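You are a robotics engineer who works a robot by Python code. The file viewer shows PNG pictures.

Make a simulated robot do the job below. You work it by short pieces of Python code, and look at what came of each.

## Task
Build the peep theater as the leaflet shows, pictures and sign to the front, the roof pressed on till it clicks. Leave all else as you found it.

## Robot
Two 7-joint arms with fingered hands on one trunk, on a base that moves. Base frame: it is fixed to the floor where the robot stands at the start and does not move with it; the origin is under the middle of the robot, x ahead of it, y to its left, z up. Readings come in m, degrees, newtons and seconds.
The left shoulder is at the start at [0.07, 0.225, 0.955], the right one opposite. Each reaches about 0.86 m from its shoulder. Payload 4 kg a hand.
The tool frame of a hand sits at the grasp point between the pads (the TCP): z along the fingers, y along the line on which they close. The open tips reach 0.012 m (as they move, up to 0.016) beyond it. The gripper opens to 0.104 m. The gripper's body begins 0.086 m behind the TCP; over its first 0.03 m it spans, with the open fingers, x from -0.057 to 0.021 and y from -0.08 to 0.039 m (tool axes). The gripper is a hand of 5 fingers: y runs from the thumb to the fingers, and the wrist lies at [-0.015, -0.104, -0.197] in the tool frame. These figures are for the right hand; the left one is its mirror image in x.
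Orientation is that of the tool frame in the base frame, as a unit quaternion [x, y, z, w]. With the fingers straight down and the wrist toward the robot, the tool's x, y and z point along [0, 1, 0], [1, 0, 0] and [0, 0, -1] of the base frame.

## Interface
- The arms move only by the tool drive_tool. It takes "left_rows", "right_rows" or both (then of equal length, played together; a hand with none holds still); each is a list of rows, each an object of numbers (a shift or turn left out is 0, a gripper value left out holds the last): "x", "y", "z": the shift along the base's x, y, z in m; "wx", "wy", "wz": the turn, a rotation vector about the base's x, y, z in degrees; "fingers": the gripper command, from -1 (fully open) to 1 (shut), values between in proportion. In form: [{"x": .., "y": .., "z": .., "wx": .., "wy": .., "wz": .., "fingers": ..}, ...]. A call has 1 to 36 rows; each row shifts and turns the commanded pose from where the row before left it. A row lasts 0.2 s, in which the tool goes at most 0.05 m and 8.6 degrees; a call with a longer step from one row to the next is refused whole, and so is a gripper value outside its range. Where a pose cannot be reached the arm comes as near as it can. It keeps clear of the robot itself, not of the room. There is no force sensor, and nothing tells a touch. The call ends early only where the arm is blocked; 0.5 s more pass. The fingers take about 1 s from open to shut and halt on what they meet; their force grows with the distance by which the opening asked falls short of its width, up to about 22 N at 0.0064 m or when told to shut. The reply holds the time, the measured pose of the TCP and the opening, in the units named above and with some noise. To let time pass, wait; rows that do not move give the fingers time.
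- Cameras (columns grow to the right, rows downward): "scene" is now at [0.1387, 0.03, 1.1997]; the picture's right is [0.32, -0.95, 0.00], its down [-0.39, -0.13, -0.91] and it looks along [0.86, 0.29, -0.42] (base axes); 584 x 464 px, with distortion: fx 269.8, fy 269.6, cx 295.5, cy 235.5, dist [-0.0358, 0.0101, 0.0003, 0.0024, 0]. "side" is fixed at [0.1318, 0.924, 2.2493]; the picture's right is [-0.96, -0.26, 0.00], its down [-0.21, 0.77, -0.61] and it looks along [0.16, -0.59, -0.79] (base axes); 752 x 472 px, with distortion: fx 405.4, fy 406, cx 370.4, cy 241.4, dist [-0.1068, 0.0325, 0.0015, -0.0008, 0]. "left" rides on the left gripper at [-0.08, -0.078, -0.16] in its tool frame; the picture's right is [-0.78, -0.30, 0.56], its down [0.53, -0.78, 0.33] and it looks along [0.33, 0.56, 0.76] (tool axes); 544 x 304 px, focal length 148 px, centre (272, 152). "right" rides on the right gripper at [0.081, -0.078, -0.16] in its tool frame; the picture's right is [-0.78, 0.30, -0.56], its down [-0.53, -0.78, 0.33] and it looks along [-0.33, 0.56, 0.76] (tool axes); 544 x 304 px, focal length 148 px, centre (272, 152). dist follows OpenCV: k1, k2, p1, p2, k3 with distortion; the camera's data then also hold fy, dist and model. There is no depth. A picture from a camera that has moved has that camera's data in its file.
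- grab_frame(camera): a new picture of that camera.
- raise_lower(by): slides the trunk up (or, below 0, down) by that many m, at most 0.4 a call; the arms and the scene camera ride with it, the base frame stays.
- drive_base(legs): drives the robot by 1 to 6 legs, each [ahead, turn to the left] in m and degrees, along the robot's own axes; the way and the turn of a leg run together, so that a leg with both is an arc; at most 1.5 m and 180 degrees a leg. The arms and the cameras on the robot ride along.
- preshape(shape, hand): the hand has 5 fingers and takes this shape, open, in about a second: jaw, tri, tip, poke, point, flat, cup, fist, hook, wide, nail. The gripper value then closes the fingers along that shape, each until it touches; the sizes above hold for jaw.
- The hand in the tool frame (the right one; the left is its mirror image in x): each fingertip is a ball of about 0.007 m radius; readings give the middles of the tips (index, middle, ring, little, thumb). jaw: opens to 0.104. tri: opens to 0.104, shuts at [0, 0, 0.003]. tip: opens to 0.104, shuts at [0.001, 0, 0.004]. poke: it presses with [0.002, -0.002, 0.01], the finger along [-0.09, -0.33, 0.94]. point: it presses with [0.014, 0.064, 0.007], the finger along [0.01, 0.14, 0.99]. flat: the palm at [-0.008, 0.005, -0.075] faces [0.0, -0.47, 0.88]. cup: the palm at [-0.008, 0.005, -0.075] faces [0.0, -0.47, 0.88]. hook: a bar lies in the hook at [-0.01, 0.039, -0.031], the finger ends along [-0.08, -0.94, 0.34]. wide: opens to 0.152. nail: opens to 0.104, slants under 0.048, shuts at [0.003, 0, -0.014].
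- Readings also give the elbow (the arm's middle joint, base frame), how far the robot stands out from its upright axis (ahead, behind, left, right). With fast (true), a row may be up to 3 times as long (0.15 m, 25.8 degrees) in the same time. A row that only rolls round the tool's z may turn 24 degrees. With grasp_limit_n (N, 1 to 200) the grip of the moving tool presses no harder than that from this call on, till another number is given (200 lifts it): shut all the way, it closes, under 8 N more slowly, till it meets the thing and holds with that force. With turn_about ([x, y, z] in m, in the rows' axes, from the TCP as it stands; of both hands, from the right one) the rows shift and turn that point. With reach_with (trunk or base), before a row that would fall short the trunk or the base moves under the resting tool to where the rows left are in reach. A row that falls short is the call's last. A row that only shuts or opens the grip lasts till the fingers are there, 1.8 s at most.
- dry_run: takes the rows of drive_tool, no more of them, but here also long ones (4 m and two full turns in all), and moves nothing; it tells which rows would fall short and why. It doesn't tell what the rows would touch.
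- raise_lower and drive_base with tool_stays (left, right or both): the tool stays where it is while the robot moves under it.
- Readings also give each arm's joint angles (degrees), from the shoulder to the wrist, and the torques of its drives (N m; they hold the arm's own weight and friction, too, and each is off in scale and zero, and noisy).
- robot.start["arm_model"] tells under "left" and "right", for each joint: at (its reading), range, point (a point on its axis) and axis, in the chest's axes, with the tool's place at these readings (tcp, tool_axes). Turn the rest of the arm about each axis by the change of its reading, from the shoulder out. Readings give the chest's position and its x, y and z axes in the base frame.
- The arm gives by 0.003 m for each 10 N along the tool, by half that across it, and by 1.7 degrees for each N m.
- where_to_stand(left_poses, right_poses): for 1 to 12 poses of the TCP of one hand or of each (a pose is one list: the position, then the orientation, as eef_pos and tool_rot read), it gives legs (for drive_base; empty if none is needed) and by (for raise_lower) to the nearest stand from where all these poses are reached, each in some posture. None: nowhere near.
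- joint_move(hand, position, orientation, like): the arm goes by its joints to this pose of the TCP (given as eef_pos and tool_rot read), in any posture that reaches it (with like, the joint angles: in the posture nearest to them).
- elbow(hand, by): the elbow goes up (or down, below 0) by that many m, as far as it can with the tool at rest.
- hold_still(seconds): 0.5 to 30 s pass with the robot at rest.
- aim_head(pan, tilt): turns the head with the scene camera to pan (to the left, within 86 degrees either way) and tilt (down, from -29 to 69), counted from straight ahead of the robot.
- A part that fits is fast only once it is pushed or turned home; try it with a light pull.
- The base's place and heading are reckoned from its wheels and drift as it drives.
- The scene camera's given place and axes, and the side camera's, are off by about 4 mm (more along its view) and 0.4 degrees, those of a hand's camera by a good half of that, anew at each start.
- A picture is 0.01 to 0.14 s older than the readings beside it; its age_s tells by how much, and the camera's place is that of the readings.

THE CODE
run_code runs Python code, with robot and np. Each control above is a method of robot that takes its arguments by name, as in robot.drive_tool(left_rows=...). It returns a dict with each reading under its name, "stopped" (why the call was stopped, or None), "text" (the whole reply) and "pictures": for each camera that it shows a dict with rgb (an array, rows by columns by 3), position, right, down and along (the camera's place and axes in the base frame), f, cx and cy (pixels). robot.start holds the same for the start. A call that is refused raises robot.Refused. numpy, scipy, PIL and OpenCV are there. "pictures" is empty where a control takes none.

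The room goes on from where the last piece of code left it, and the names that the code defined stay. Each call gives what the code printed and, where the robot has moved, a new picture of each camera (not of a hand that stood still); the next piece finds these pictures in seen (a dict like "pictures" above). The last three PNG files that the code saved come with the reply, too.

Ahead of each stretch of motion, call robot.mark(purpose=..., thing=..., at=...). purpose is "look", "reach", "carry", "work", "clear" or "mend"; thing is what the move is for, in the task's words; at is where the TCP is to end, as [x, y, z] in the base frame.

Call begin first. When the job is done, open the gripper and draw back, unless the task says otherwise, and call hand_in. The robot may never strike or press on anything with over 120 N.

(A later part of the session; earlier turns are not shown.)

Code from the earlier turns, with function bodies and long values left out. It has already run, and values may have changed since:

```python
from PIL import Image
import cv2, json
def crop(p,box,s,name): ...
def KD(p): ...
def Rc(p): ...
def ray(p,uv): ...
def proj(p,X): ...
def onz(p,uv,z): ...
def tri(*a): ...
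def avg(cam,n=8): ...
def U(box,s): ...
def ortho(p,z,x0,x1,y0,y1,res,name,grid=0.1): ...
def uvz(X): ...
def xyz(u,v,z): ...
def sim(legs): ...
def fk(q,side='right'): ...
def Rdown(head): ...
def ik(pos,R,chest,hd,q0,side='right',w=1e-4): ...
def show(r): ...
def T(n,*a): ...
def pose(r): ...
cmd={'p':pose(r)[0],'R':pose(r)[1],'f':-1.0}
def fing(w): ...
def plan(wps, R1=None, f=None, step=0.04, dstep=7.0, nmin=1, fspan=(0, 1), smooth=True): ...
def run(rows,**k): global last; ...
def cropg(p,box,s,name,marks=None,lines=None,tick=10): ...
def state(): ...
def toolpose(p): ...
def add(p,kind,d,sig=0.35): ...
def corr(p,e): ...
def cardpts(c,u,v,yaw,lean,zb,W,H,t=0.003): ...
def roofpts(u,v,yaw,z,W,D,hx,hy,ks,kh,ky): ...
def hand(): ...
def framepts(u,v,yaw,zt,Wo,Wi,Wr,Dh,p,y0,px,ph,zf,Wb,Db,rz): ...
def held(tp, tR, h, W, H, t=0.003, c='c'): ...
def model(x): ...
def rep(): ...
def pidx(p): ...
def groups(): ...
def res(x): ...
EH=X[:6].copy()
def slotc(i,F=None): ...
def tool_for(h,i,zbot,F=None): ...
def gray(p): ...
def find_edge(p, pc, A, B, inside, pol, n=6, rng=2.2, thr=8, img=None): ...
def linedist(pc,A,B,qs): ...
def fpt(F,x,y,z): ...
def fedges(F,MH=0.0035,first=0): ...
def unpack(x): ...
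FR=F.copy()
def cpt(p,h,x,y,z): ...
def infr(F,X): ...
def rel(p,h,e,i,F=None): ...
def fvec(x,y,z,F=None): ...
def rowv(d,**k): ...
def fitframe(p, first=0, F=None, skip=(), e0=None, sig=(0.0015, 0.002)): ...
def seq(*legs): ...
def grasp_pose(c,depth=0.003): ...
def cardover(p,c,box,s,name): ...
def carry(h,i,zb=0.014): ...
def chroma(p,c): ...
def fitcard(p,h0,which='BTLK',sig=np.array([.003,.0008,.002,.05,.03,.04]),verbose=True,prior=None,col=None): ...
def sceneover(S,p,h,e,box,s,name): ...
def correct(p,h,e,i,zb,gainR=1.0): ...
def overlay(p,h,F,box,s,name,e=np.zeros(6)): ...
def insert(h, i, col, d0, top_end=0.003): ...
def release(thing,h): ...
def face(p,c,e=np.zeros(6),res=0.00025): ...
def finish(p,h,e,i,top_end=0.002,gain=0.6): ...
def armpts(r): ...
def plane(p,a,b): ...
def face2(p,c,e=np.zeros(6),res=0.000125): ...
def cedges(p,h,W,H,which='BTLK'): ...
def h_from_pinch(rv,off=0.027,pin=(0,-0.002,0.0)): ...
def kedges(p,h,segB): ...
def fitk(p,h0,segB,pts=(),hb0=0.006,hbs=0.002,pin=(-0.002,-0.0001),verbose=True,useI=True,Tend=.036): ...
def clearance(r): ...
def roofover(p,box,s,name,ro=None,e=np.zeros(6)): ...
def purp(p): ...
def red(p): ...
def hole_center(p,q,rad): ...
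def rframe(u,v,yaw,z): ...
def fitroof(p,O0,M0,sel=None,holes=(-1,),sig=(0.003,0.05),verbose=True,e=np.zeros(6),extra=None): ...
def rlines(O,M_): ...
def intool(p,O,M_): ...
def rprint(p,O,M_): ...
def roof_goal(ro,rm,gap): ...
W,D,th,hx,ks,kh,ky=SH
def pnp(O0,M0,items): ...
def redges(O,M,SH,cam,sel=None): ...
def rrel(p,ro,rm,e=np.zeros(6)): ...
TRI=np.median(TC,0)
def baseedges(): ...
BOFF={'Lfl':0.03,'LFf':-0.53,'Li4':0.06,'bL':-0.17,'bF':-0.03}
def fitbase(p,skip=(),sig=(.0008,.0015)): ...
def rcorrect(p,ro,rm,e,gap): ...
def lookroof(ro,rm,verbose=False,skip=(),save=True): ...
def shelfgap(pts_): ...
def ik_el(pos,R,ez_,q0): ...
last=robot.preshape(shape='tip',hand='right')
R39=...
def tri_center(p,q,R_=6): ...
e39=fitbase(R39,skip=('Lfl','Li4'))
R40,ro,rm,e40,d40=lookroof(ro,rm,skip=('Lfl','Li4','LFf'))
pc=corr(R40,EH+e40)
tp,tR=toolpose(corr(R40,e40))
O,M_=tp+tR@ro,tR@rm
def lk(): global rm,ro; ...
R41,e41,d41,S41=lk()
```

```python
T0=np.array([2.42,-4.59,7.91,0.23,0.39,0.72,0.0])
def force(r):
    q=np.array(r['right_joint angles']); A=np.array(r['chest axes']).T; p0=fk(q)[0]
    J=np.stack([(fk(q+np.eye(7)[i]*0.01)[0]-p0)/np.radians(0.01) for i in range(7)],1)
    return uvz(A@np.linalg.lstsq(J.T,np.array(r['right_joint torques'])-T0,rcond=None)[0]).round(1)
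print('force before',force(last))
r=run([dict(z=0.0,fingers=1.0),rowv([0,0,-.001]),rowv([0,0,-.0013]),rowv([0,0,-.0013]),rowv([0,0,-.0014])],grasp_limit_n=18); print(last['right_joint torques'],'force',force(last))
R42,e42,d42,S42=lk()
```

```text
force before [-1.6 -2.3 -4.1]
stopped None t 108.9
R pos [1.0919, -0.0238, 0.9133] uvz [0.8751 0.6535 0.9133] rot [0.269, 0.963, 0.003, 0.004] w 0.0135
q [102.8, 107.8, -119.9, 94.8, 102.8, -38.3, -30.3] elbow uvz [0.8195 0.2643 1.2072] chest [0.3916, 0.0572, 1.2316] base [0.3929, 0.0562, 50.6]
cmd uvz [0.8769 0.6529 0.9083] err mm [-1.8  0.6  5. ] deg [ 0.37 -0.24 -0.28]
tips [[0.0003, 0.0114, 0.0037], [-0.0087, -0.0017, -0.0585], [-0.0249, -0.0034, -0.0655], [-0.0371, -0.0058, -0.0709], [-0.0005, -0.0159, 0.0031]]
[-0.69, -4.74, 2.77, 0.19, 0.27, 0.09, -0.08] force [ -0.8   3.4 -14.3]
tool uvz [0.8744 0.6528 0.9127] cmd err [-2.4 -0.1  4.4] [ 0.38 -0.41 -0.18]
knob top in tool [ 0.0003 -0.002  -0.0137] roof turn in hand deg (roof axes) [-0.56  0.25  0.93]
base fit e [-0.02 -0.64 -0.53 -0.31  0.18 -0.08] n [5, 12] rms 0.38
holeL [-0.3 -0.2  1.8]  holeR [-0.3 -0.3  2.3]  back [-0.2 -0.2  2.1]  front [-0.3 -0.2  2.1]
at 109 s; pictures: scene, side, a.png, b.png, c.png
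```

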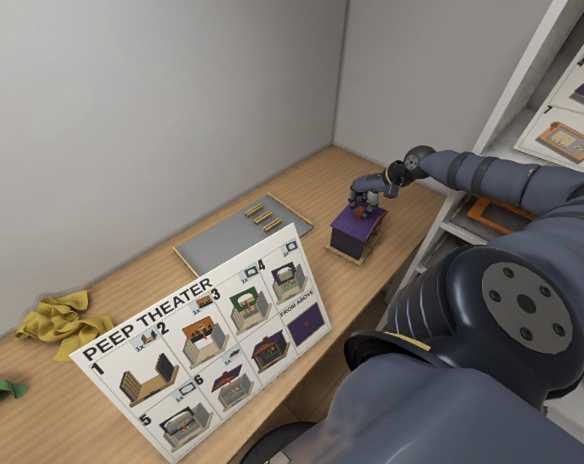

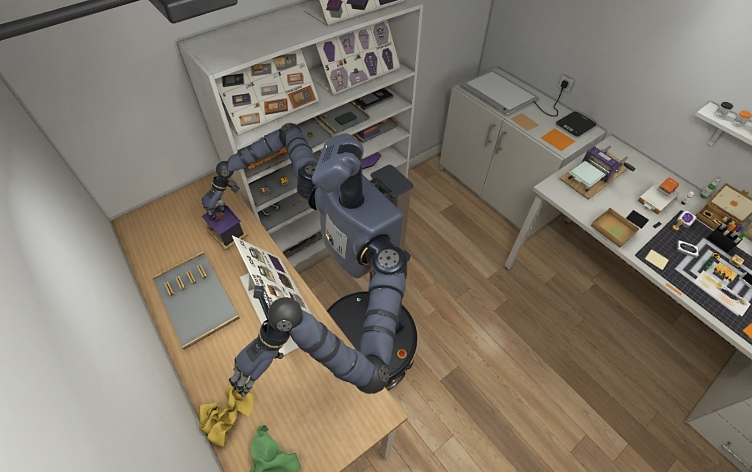

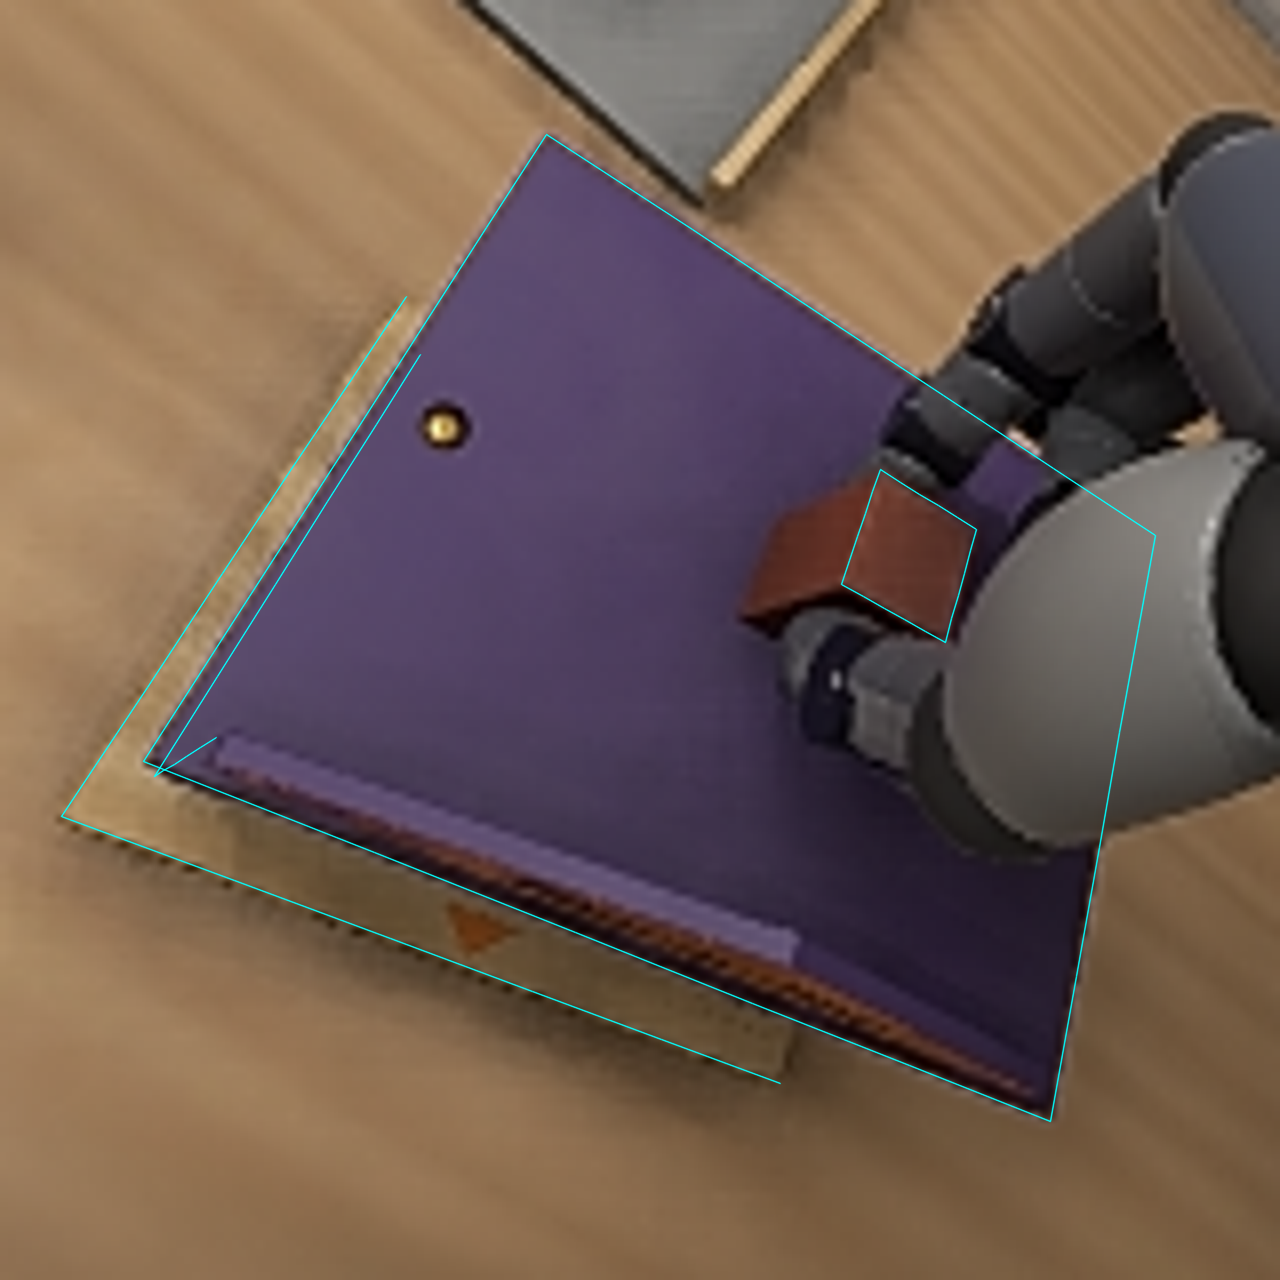

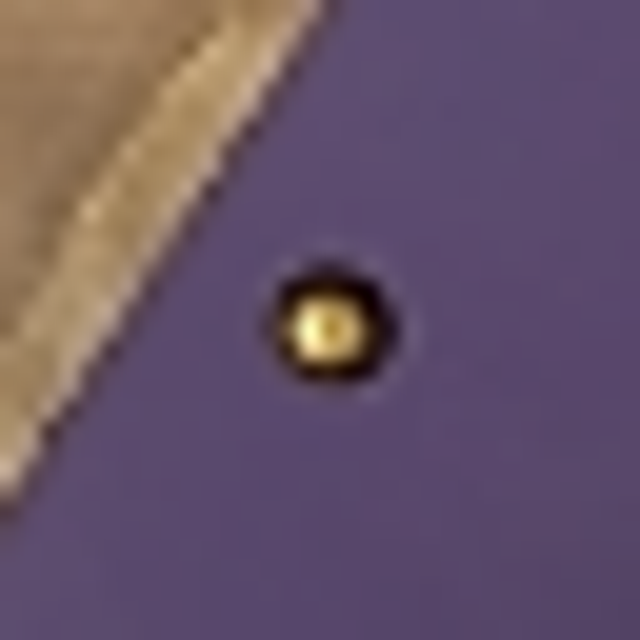

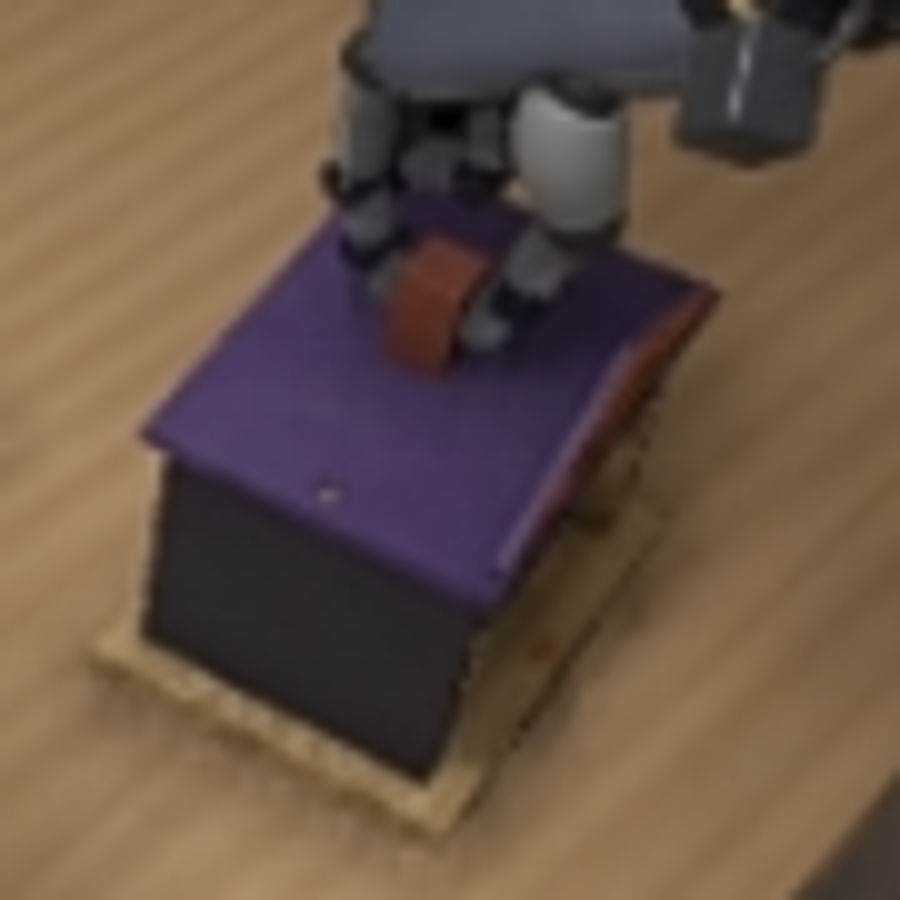

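```python
r=run([rowv([0,0,-.0015]),rowv([0,0,-.0015]),rowv([0,0,-.0015]),rowv([0,0,-.001])]); print(last['right_joint torques'],'force',force(last))
R43,e43,d43,S43=lk()
dif=np.abs(S43['rgb'].astype(int)-S41['rgb']).max(2)
```

```text
stopped None t 110.0
R pos [1.0909, -0.0243, 0.9115] uvz [0.8746 0.6525 0.9115] rot [0.27, 0.963, 0.002, 0.005] w 0.0139
q [102.6, 107.6, -120.3, 94.5, 103.0, -37.7, -30.4] elbow uvz [0.8204 0.2655 1.2036] chest [0.3917, 0.0572, 1.232] base [0.3929, 0.0562, 50.6]
cmd uvz [0.8769 0.6529 0.9028] err mm [-2.3 -0.4  8.7] deg [ 0.23 -0.32 -0.39]
tips [[0.0003, 0.0114, 0.0037], [-0.0087, -0.0017, -0.0585], [-0.0249, -0.0034, -0.0655], [-0.0371, -0.0058, -0.0709], [-0.0005, -0.0159, 0.0031]]
[-2.25, -4.17, 1.19, 0.17, -0.24, -0.22, -0.02] force [ -0.8   2.7 -18.1]
tool uvz [0.8748 0.6543 0.9108] cmd err [-2.1  1.4  8. ] [ 0.33 -0.48 -0.35]
knob top in tool [ 0.0004 -0.0022 -0.0155] roof turn in hand deg (roof axes) [-0.6   0.33  1.04]
base fit e [-0.09 -0.08 -1.13 -0.08  0.46  0.35] n [5, 12] rms 0.72
holeL [0.1 0.2 1.8]  holeR [0.1 0.  2.4]  back [0.2 0.1 2. ]  front [0.  0.1 2.2]
at 110 s; pictures: scene, side, a.png, b.png, c.png
```

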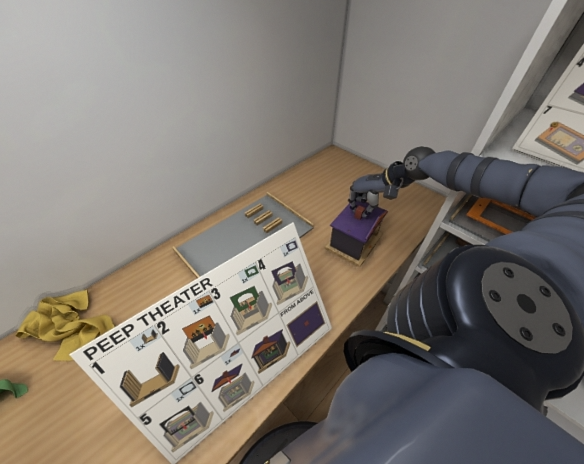

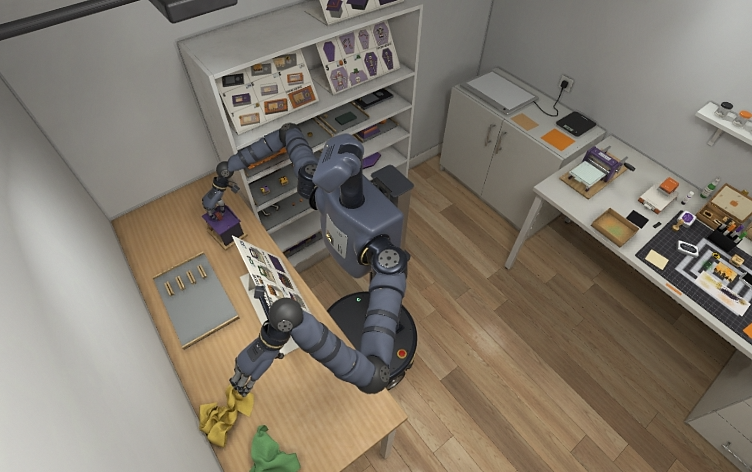

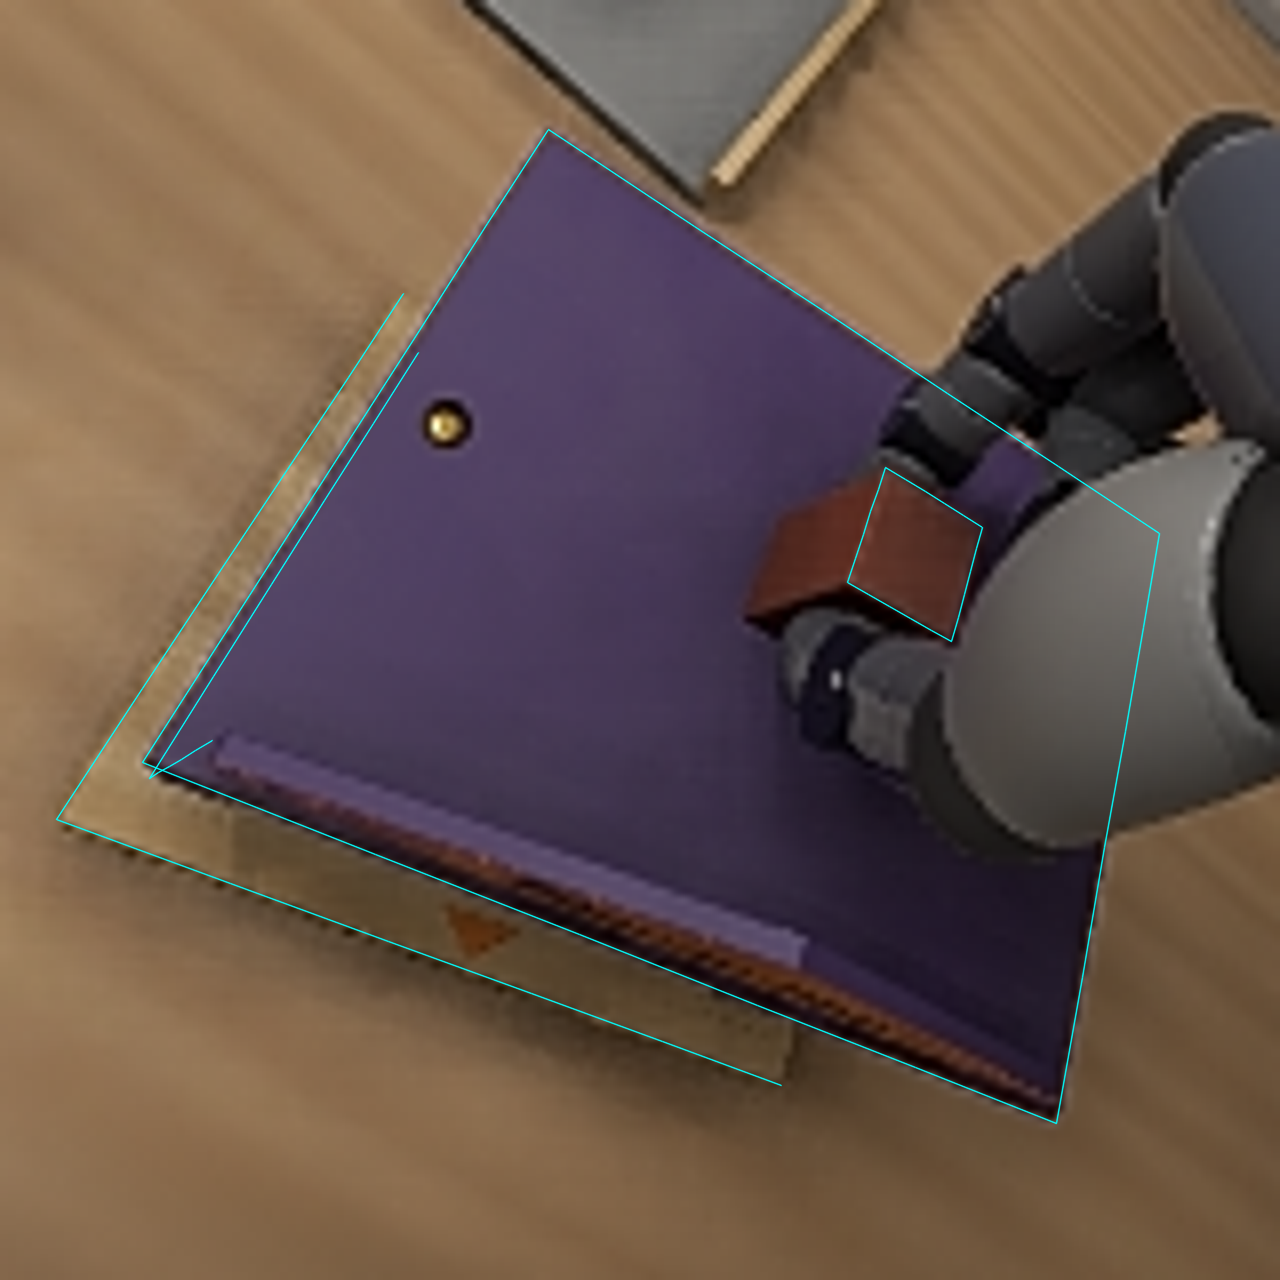

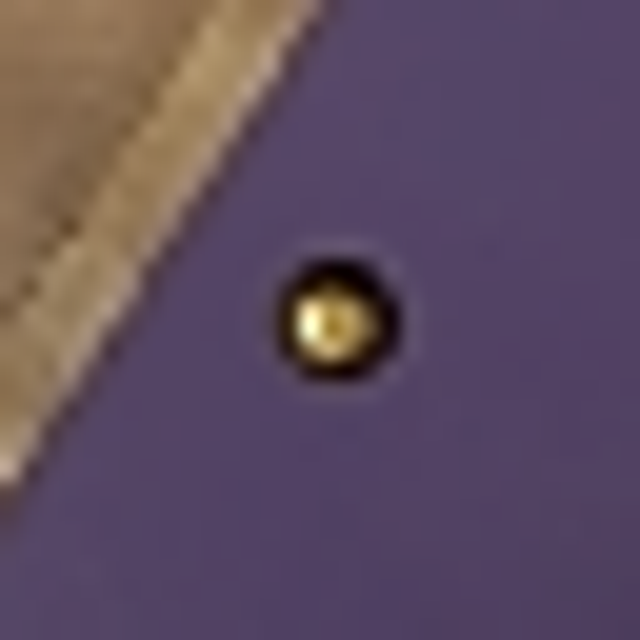

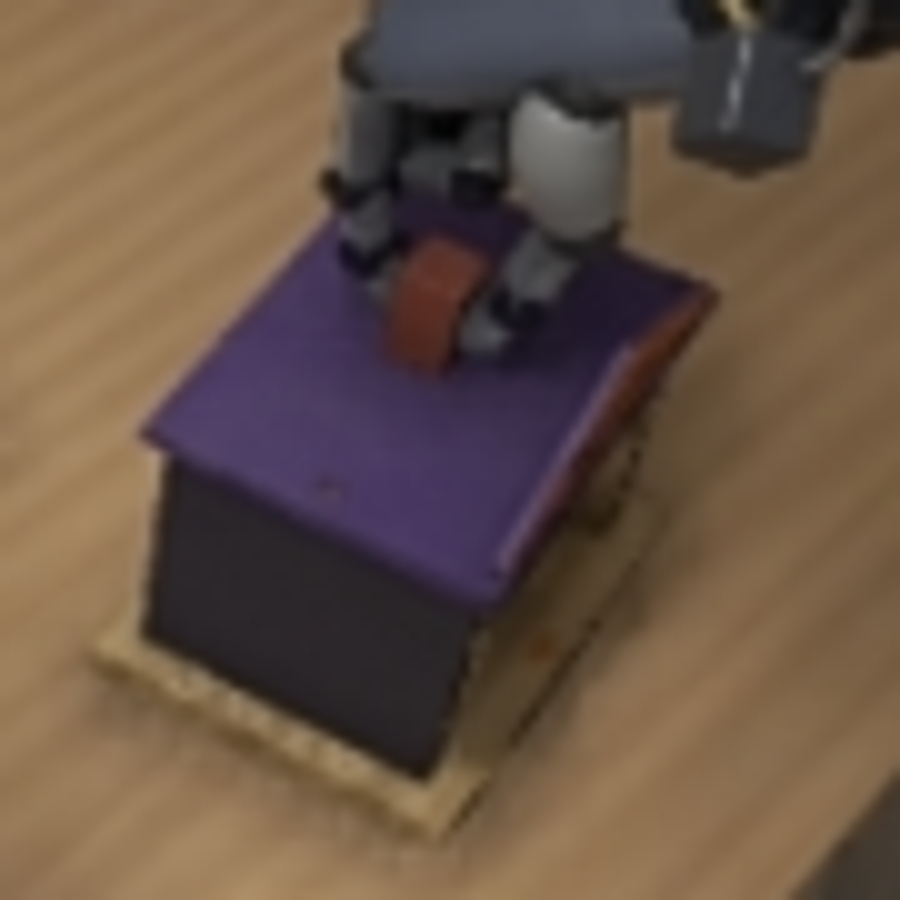

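```python
r=run([rowv([0,0,.004]),rowv([0,0,.004]),rowv([0,0,.002]),rowv([0,0,.002]),rowv([0,0,.0018])]); print(last['right_joint torques'],'force',force(last))
R44,e44,d44,S44=lk()
print('with the arm readings only:'); rrel(R44,ro,rm)
def pair(A,B,box,s,name):
    ims=[np.array(Image.fromarray(p['rgb']).crop(box).resize(((box[2]-box[0])*s,(box[3]-box[1])*s),Image.BICUBIC)) for p in (A,B)]
    im=np.hstack(ims)
    for y in range(0,im.shape[0],80): cv2.line(im,(0,y),(im.shape[1],y),(0,255,255),1)
    Image.fromarray(im).save(name)
pair(S43,S44,(322,200,392,272),10,'c.png')
```

```text
stopped None t 111.3
R pos [1.0914, -0.0249, 0.9142] uvz [0.8754 0.6523 0.9142] rot [0.268, 0.963, -0.001, 0.002] w 0.0134
q [102.1, 107.9, -119.0, 95.1, 102.3, -38.9, -29.7] elbow uvz [0.8197 0.264  1.2029] chest [0.3946, 0.0574, 1.2314] base [0.3929, 0.0562, 50.6]
cmd uvz [0.8769 0.6529 0.9166] err mm [-1.5 -0.6 -2.4] deg [-0.01  0.1  -0.17]
tips [[0.0003, 0.0114, 0.0037], [-0.0087, -0.0017, -0.0585], [-0.0249, -0.0034, -0.0655], [-0.0371, -0.0058, -0.0709], [0.0013, -0.0178, 0.0028]]
[3.87, -3.53, 9.58, 0.12, 0.41, 0.86, 0.11] force [ 0.4 -3.6  7.2]
tool uvz [0.8747 0.6542 0.9122] cmd err [-2.1  1.3 -4.4] [ 0.1   0.1  -0.19]
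knob top in tool [ 0.0007 -0.0022 -0.0145] roof turn in hand deg (roof axes) [-0.02  0.14  0.72]
base fit e [ 0.04  0.43 -0.84  0.36  0.27  0.48] n [5, 12] rms 0.44
holeL [0.4 0.3 2.2]  holeR [ 0.4 -0.3  2.4]  back [ 0.6 -0.   2.3]  front [ 0.2 -0.   2.3]  
with the arm readings only:
holeL [0.4 1.2 1.7]  holeR [0.4 0.5 1.9]  back [0.6 0.9 1.8]  front [0.2 0.9 1.8]
at 111 s; pictures: scene, left, side, a.png, b.png, c.png
```

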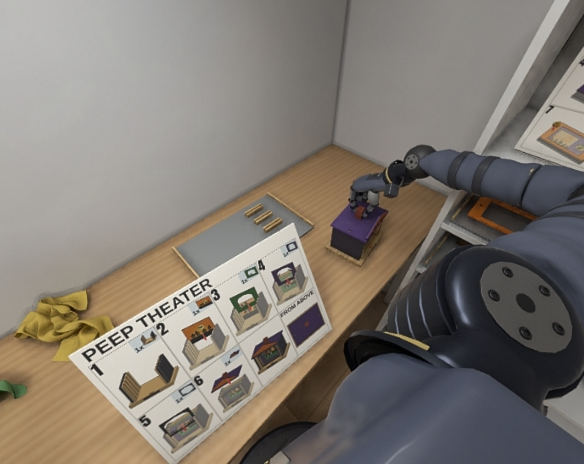

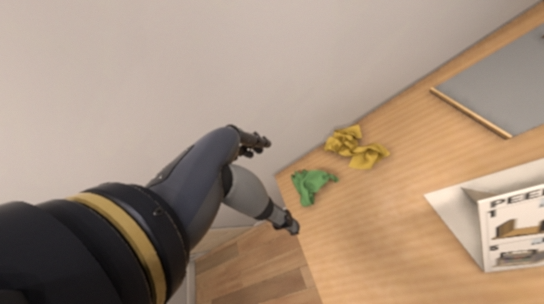

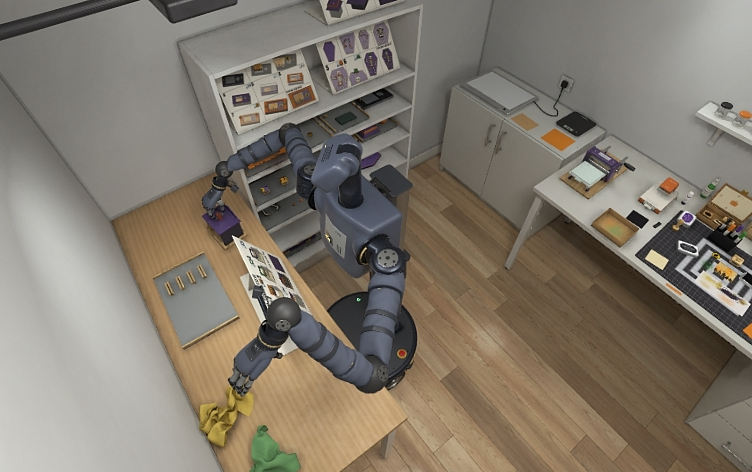

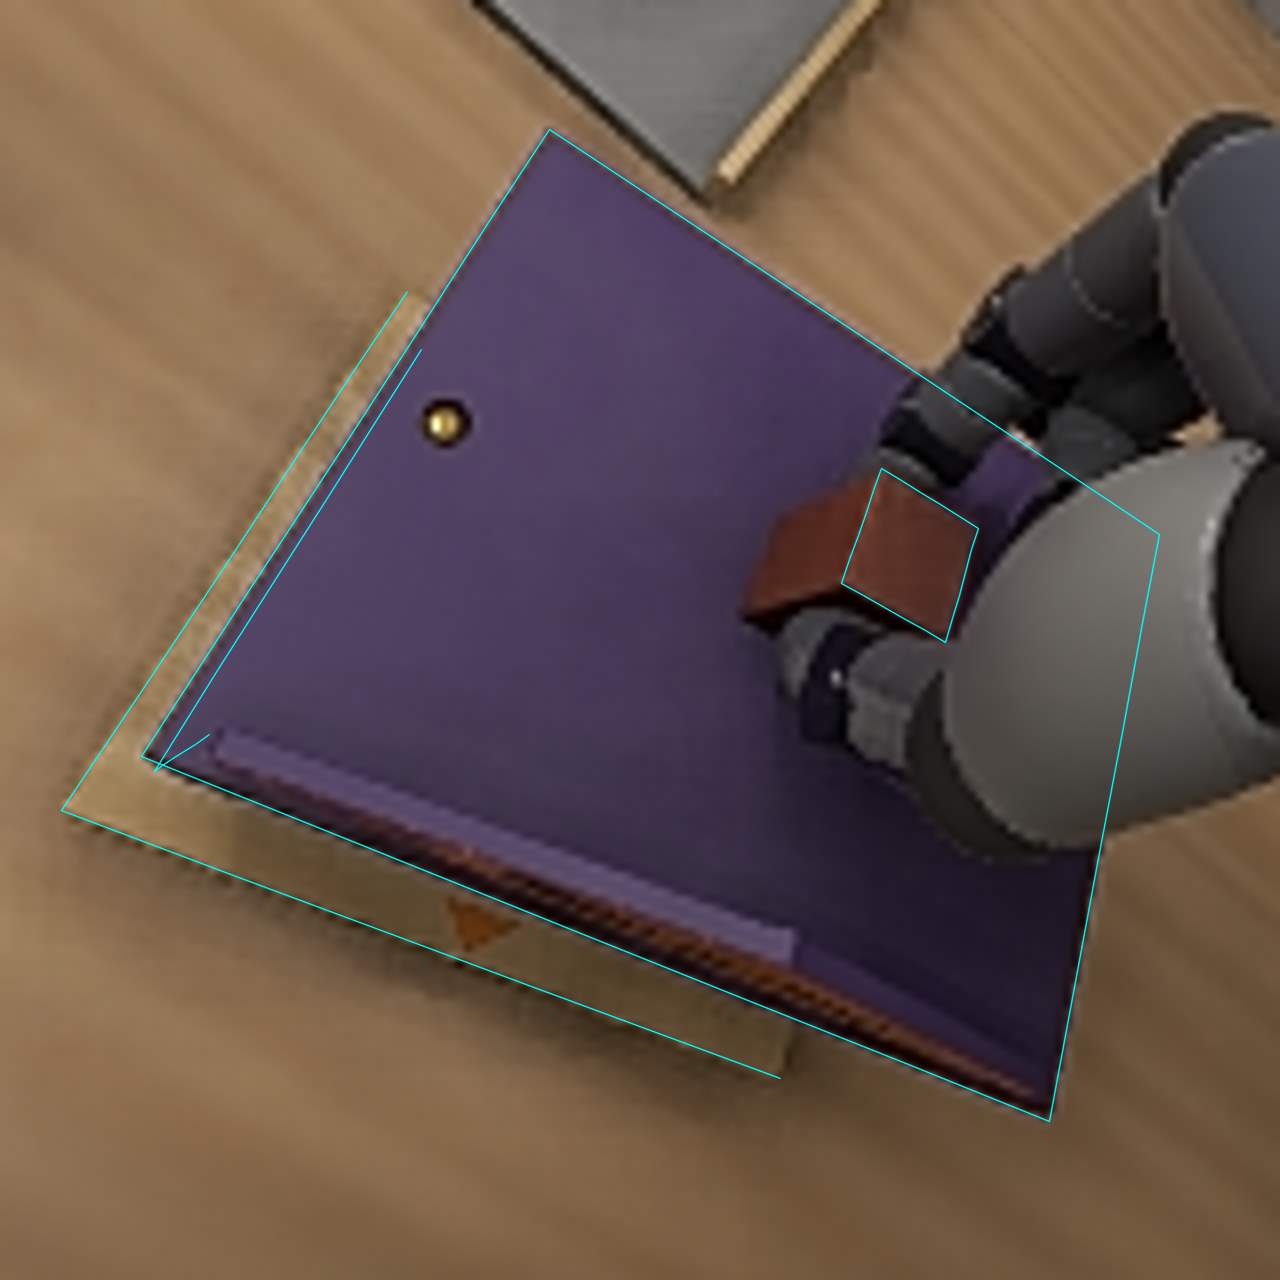

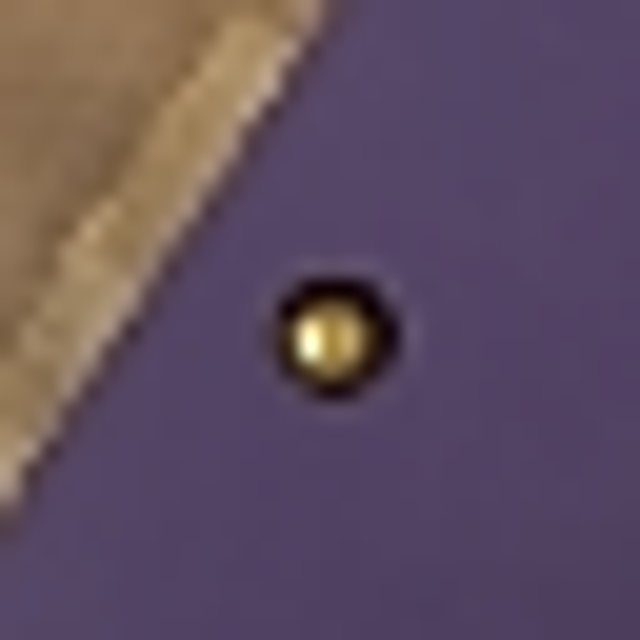

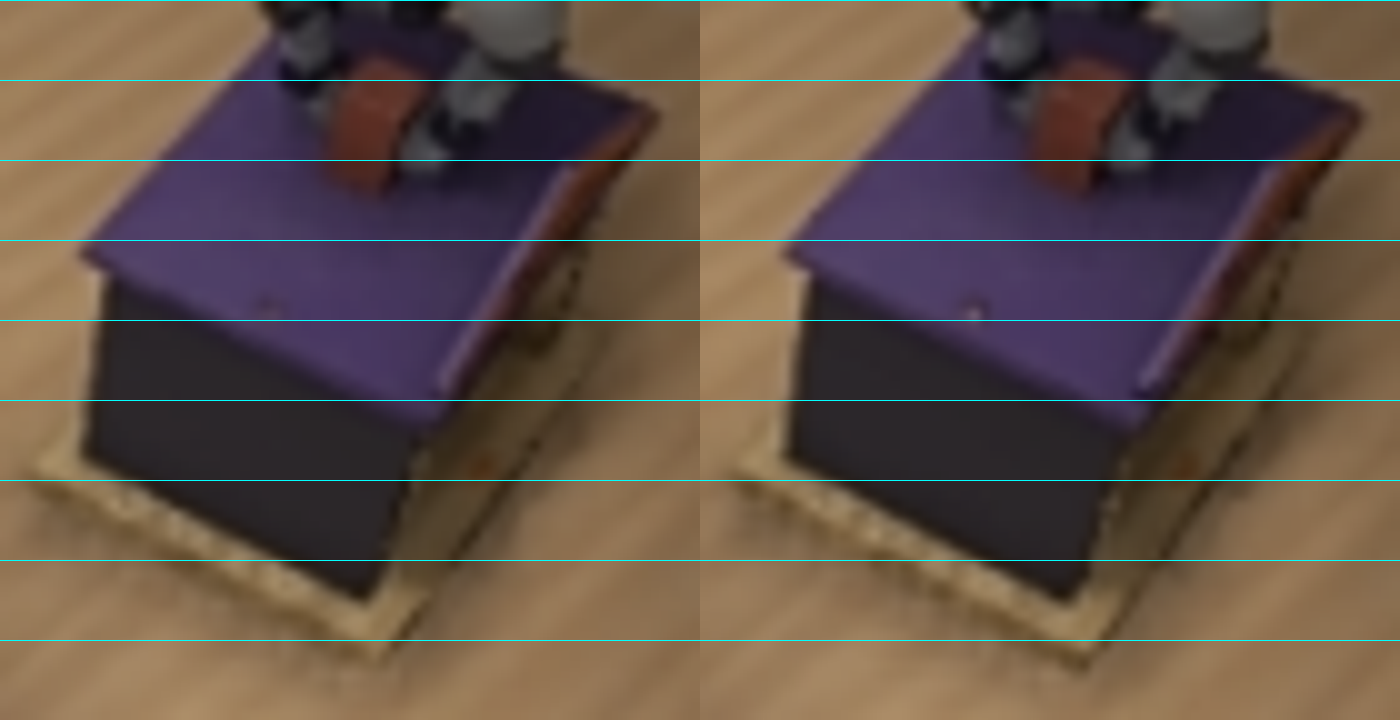

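```python
import inspect
print(cmd)
print(uvz(cmd['p']))
print(last['text'][:2500])
```

```text
{'p': array([ 1.093 , -0.0253,  0.9166]), 'R': array([[-0.8578,  0.514 ,  0.0051],
       [ 0.514 ,  0.8578, -0.0029],
       [-0.0059,  0.0002, -1.    ]]), 'f': 1.0}
[0.8769 0.6529 0.9166]
time: 111.3
left_eef_pos: [0.4996, 0.659, 1.2753]
left_tool_rot: [0.335, 0.942, 0.0, 0.0]
left_gripper_width: 0.1038
left_shape: jaw
left_fingertips: [[-0.0064, 0.0574, 0.0034], [0.0107, 0.0599, 0.004], [0.0275, 0.0608, -0.0002], [0.0431, 0.0568, -0.0185], [0.0002, -0.0596, 0.0024]]
left_joint angles: [84.4, 46.3, -33.2, 100.4, 64.0, -115.3, 33.8]
left_joint torques: [19.6, 0.09, 4.28, 0.27, -0.41, 0.4, -0.07]
left_elbow: [0.2314, 0.5842, 1.2245]
right_eef_pos: [1.0914, -0.0249, 0.9142]
right_tool_rot: [0.268, 0.963, -0.001, 0.002]
right_gripper_width: 0.0134
right_shape: tip
right_fingertips: [[0.0003, 0.0114, 0.0037], [-0.0087, -0.0017, -0.0585], [-0.0249, -0.0034, -0.0655], [-0.0371, -0.0058, -0.0709], [0.0013, -0.0178, 0.0028]]
right_joint angles: [102.1, 107.9, -119.0, 95.1, 102.3, -38.9, -29.7]
right_joint torques: [3.87, -3.53, 9.58, 0.12, 0.41, 0.86, 0.11]
right_elbow: [0.8085, -0.2966, 1.2029]
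right joints allow a turn about the tool's z of: [180.0, -140.0]
trunk travel left (down, up): [-0.728, 0.212]
robot x, y, heading: [0.3929, 0.0562, 50.6]
stands out: [0.609, 0.27, 0.536, 0.673]
chest position: [0.3946, 0.0574, 1.2314]
chest axes: [[0.6321, 0.7749, -0.0006], [-0.7749, 0.6321, 0.0008], [0.001, 0.0, 1.0]]
head pan, tilt: [-44.9, 48.1]
at 111 s; pictures: none, as the robot has not moved
```

```python
print(force(last))
ph=hand(); 
Image.fromarray(ph['rgb']).resize((1632,912),Image.BICUBIC).save('h.png')
ps=avg('scene',12); cropg(ps,(316,182,406,272),10,'s.png')
pd=avg('side',12); q=proj(pd,np.array([xyz(0.8746,0.6469,0.86)]))[0]; print(q)
cropg(pd,(int(q[0])-45,int(q[1])-45,int(q[0])+45,int(q[1])+45),10,'d.png')
```

```text
[ 0.4 -3.6  7.2]
tool uvz [0.8747 0.6542 0.9122] cmd err [-2.1  1.3 -4.4] [ 0.1   0.1  -0.19]
[222.1905 222.2695]
at 111 s; pictures: h.png, s.png, d.png
```

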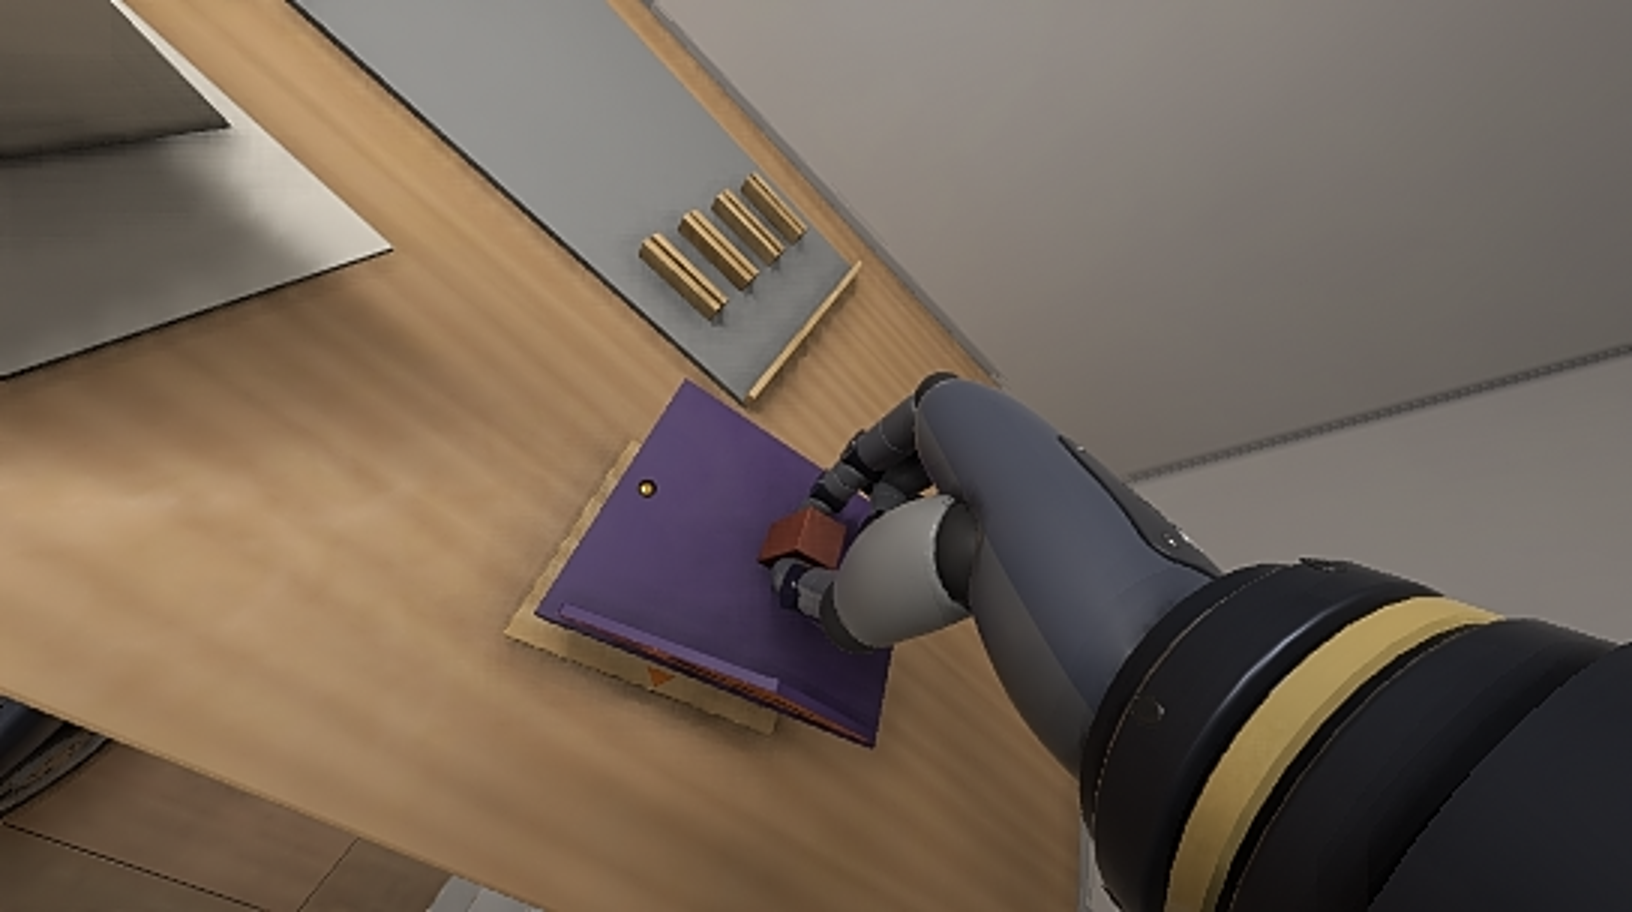

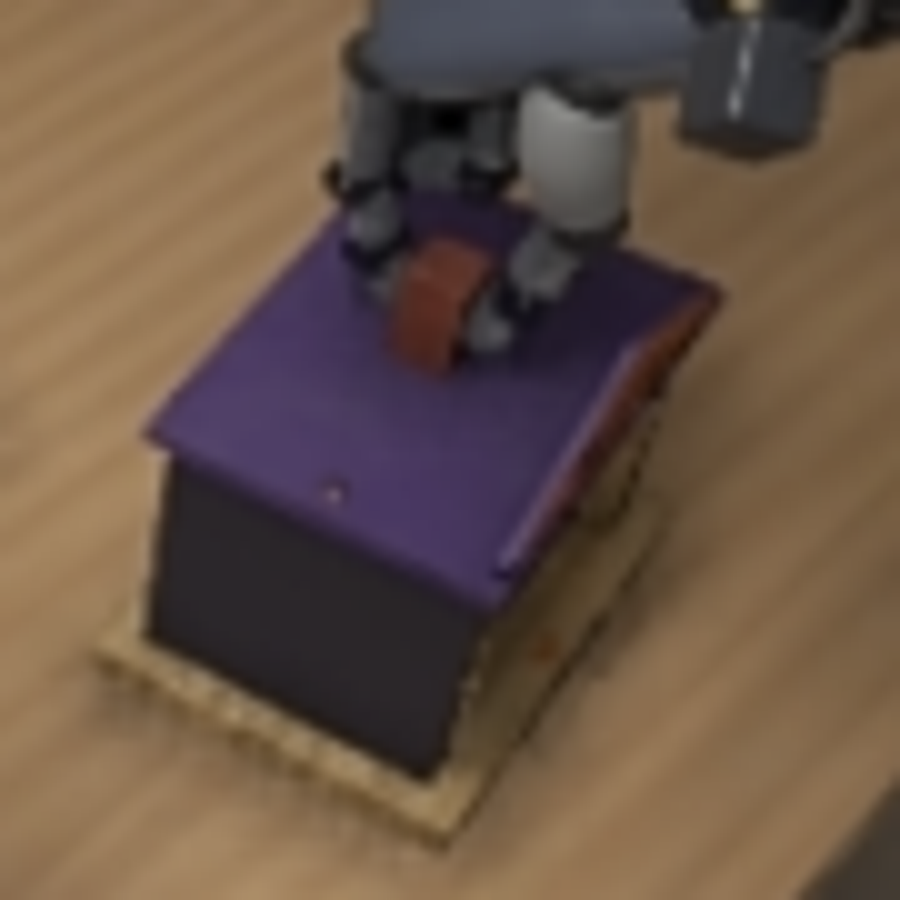

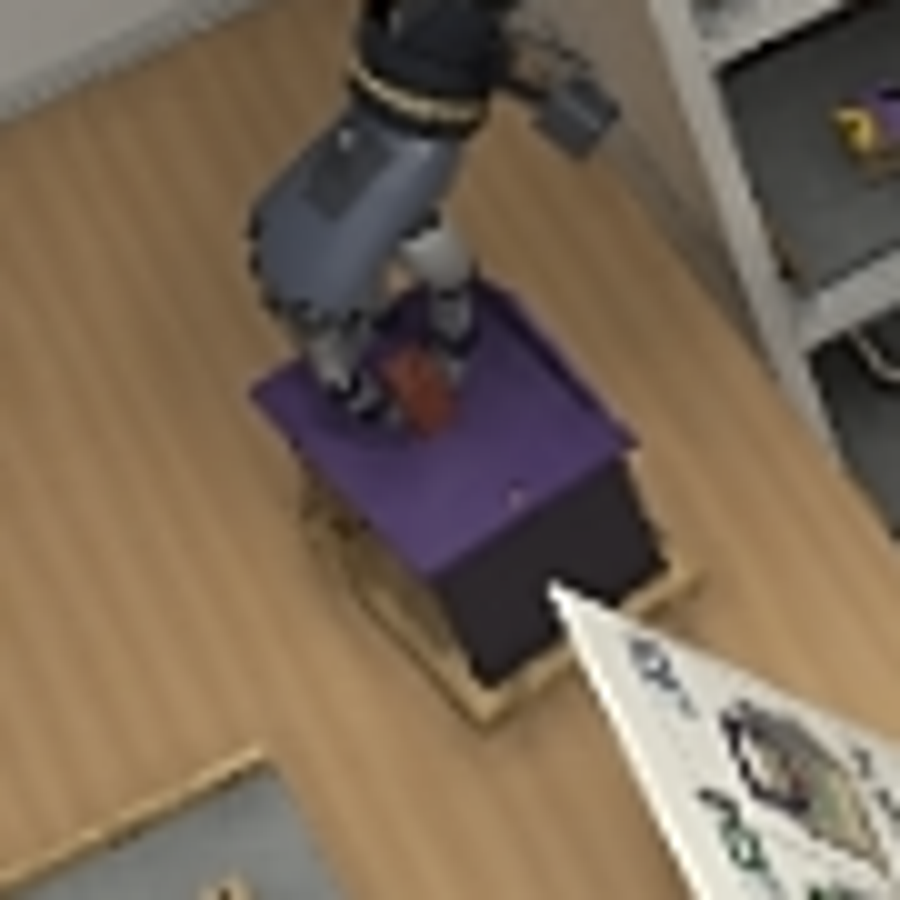

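```python
p,e,d,S=lk()
```

```text
tool uvz [0.8747 0.6542 0.9122] cmd err [-2.1  1.3 -4.4] [ 0.1   0.1  -0.19]
knob top in tool [ 0.0007 -0.0022 -0.0145] roof turn in hand deg (roof axes) [-0.01  0.07  0.73]
base fit e [-0.08  0.47 -0.73  0.32  0.4   0.49] n [5, 12] rms 0.42
holeL [0.3 0.3 1.9]  holeR [ 0.3 -0.3  2.2]  back [ 0.5 -0.   2.1]  front [ 0.1 -0.   2.1]
at 111 s; pictures: a.png, b.png, c.png
```

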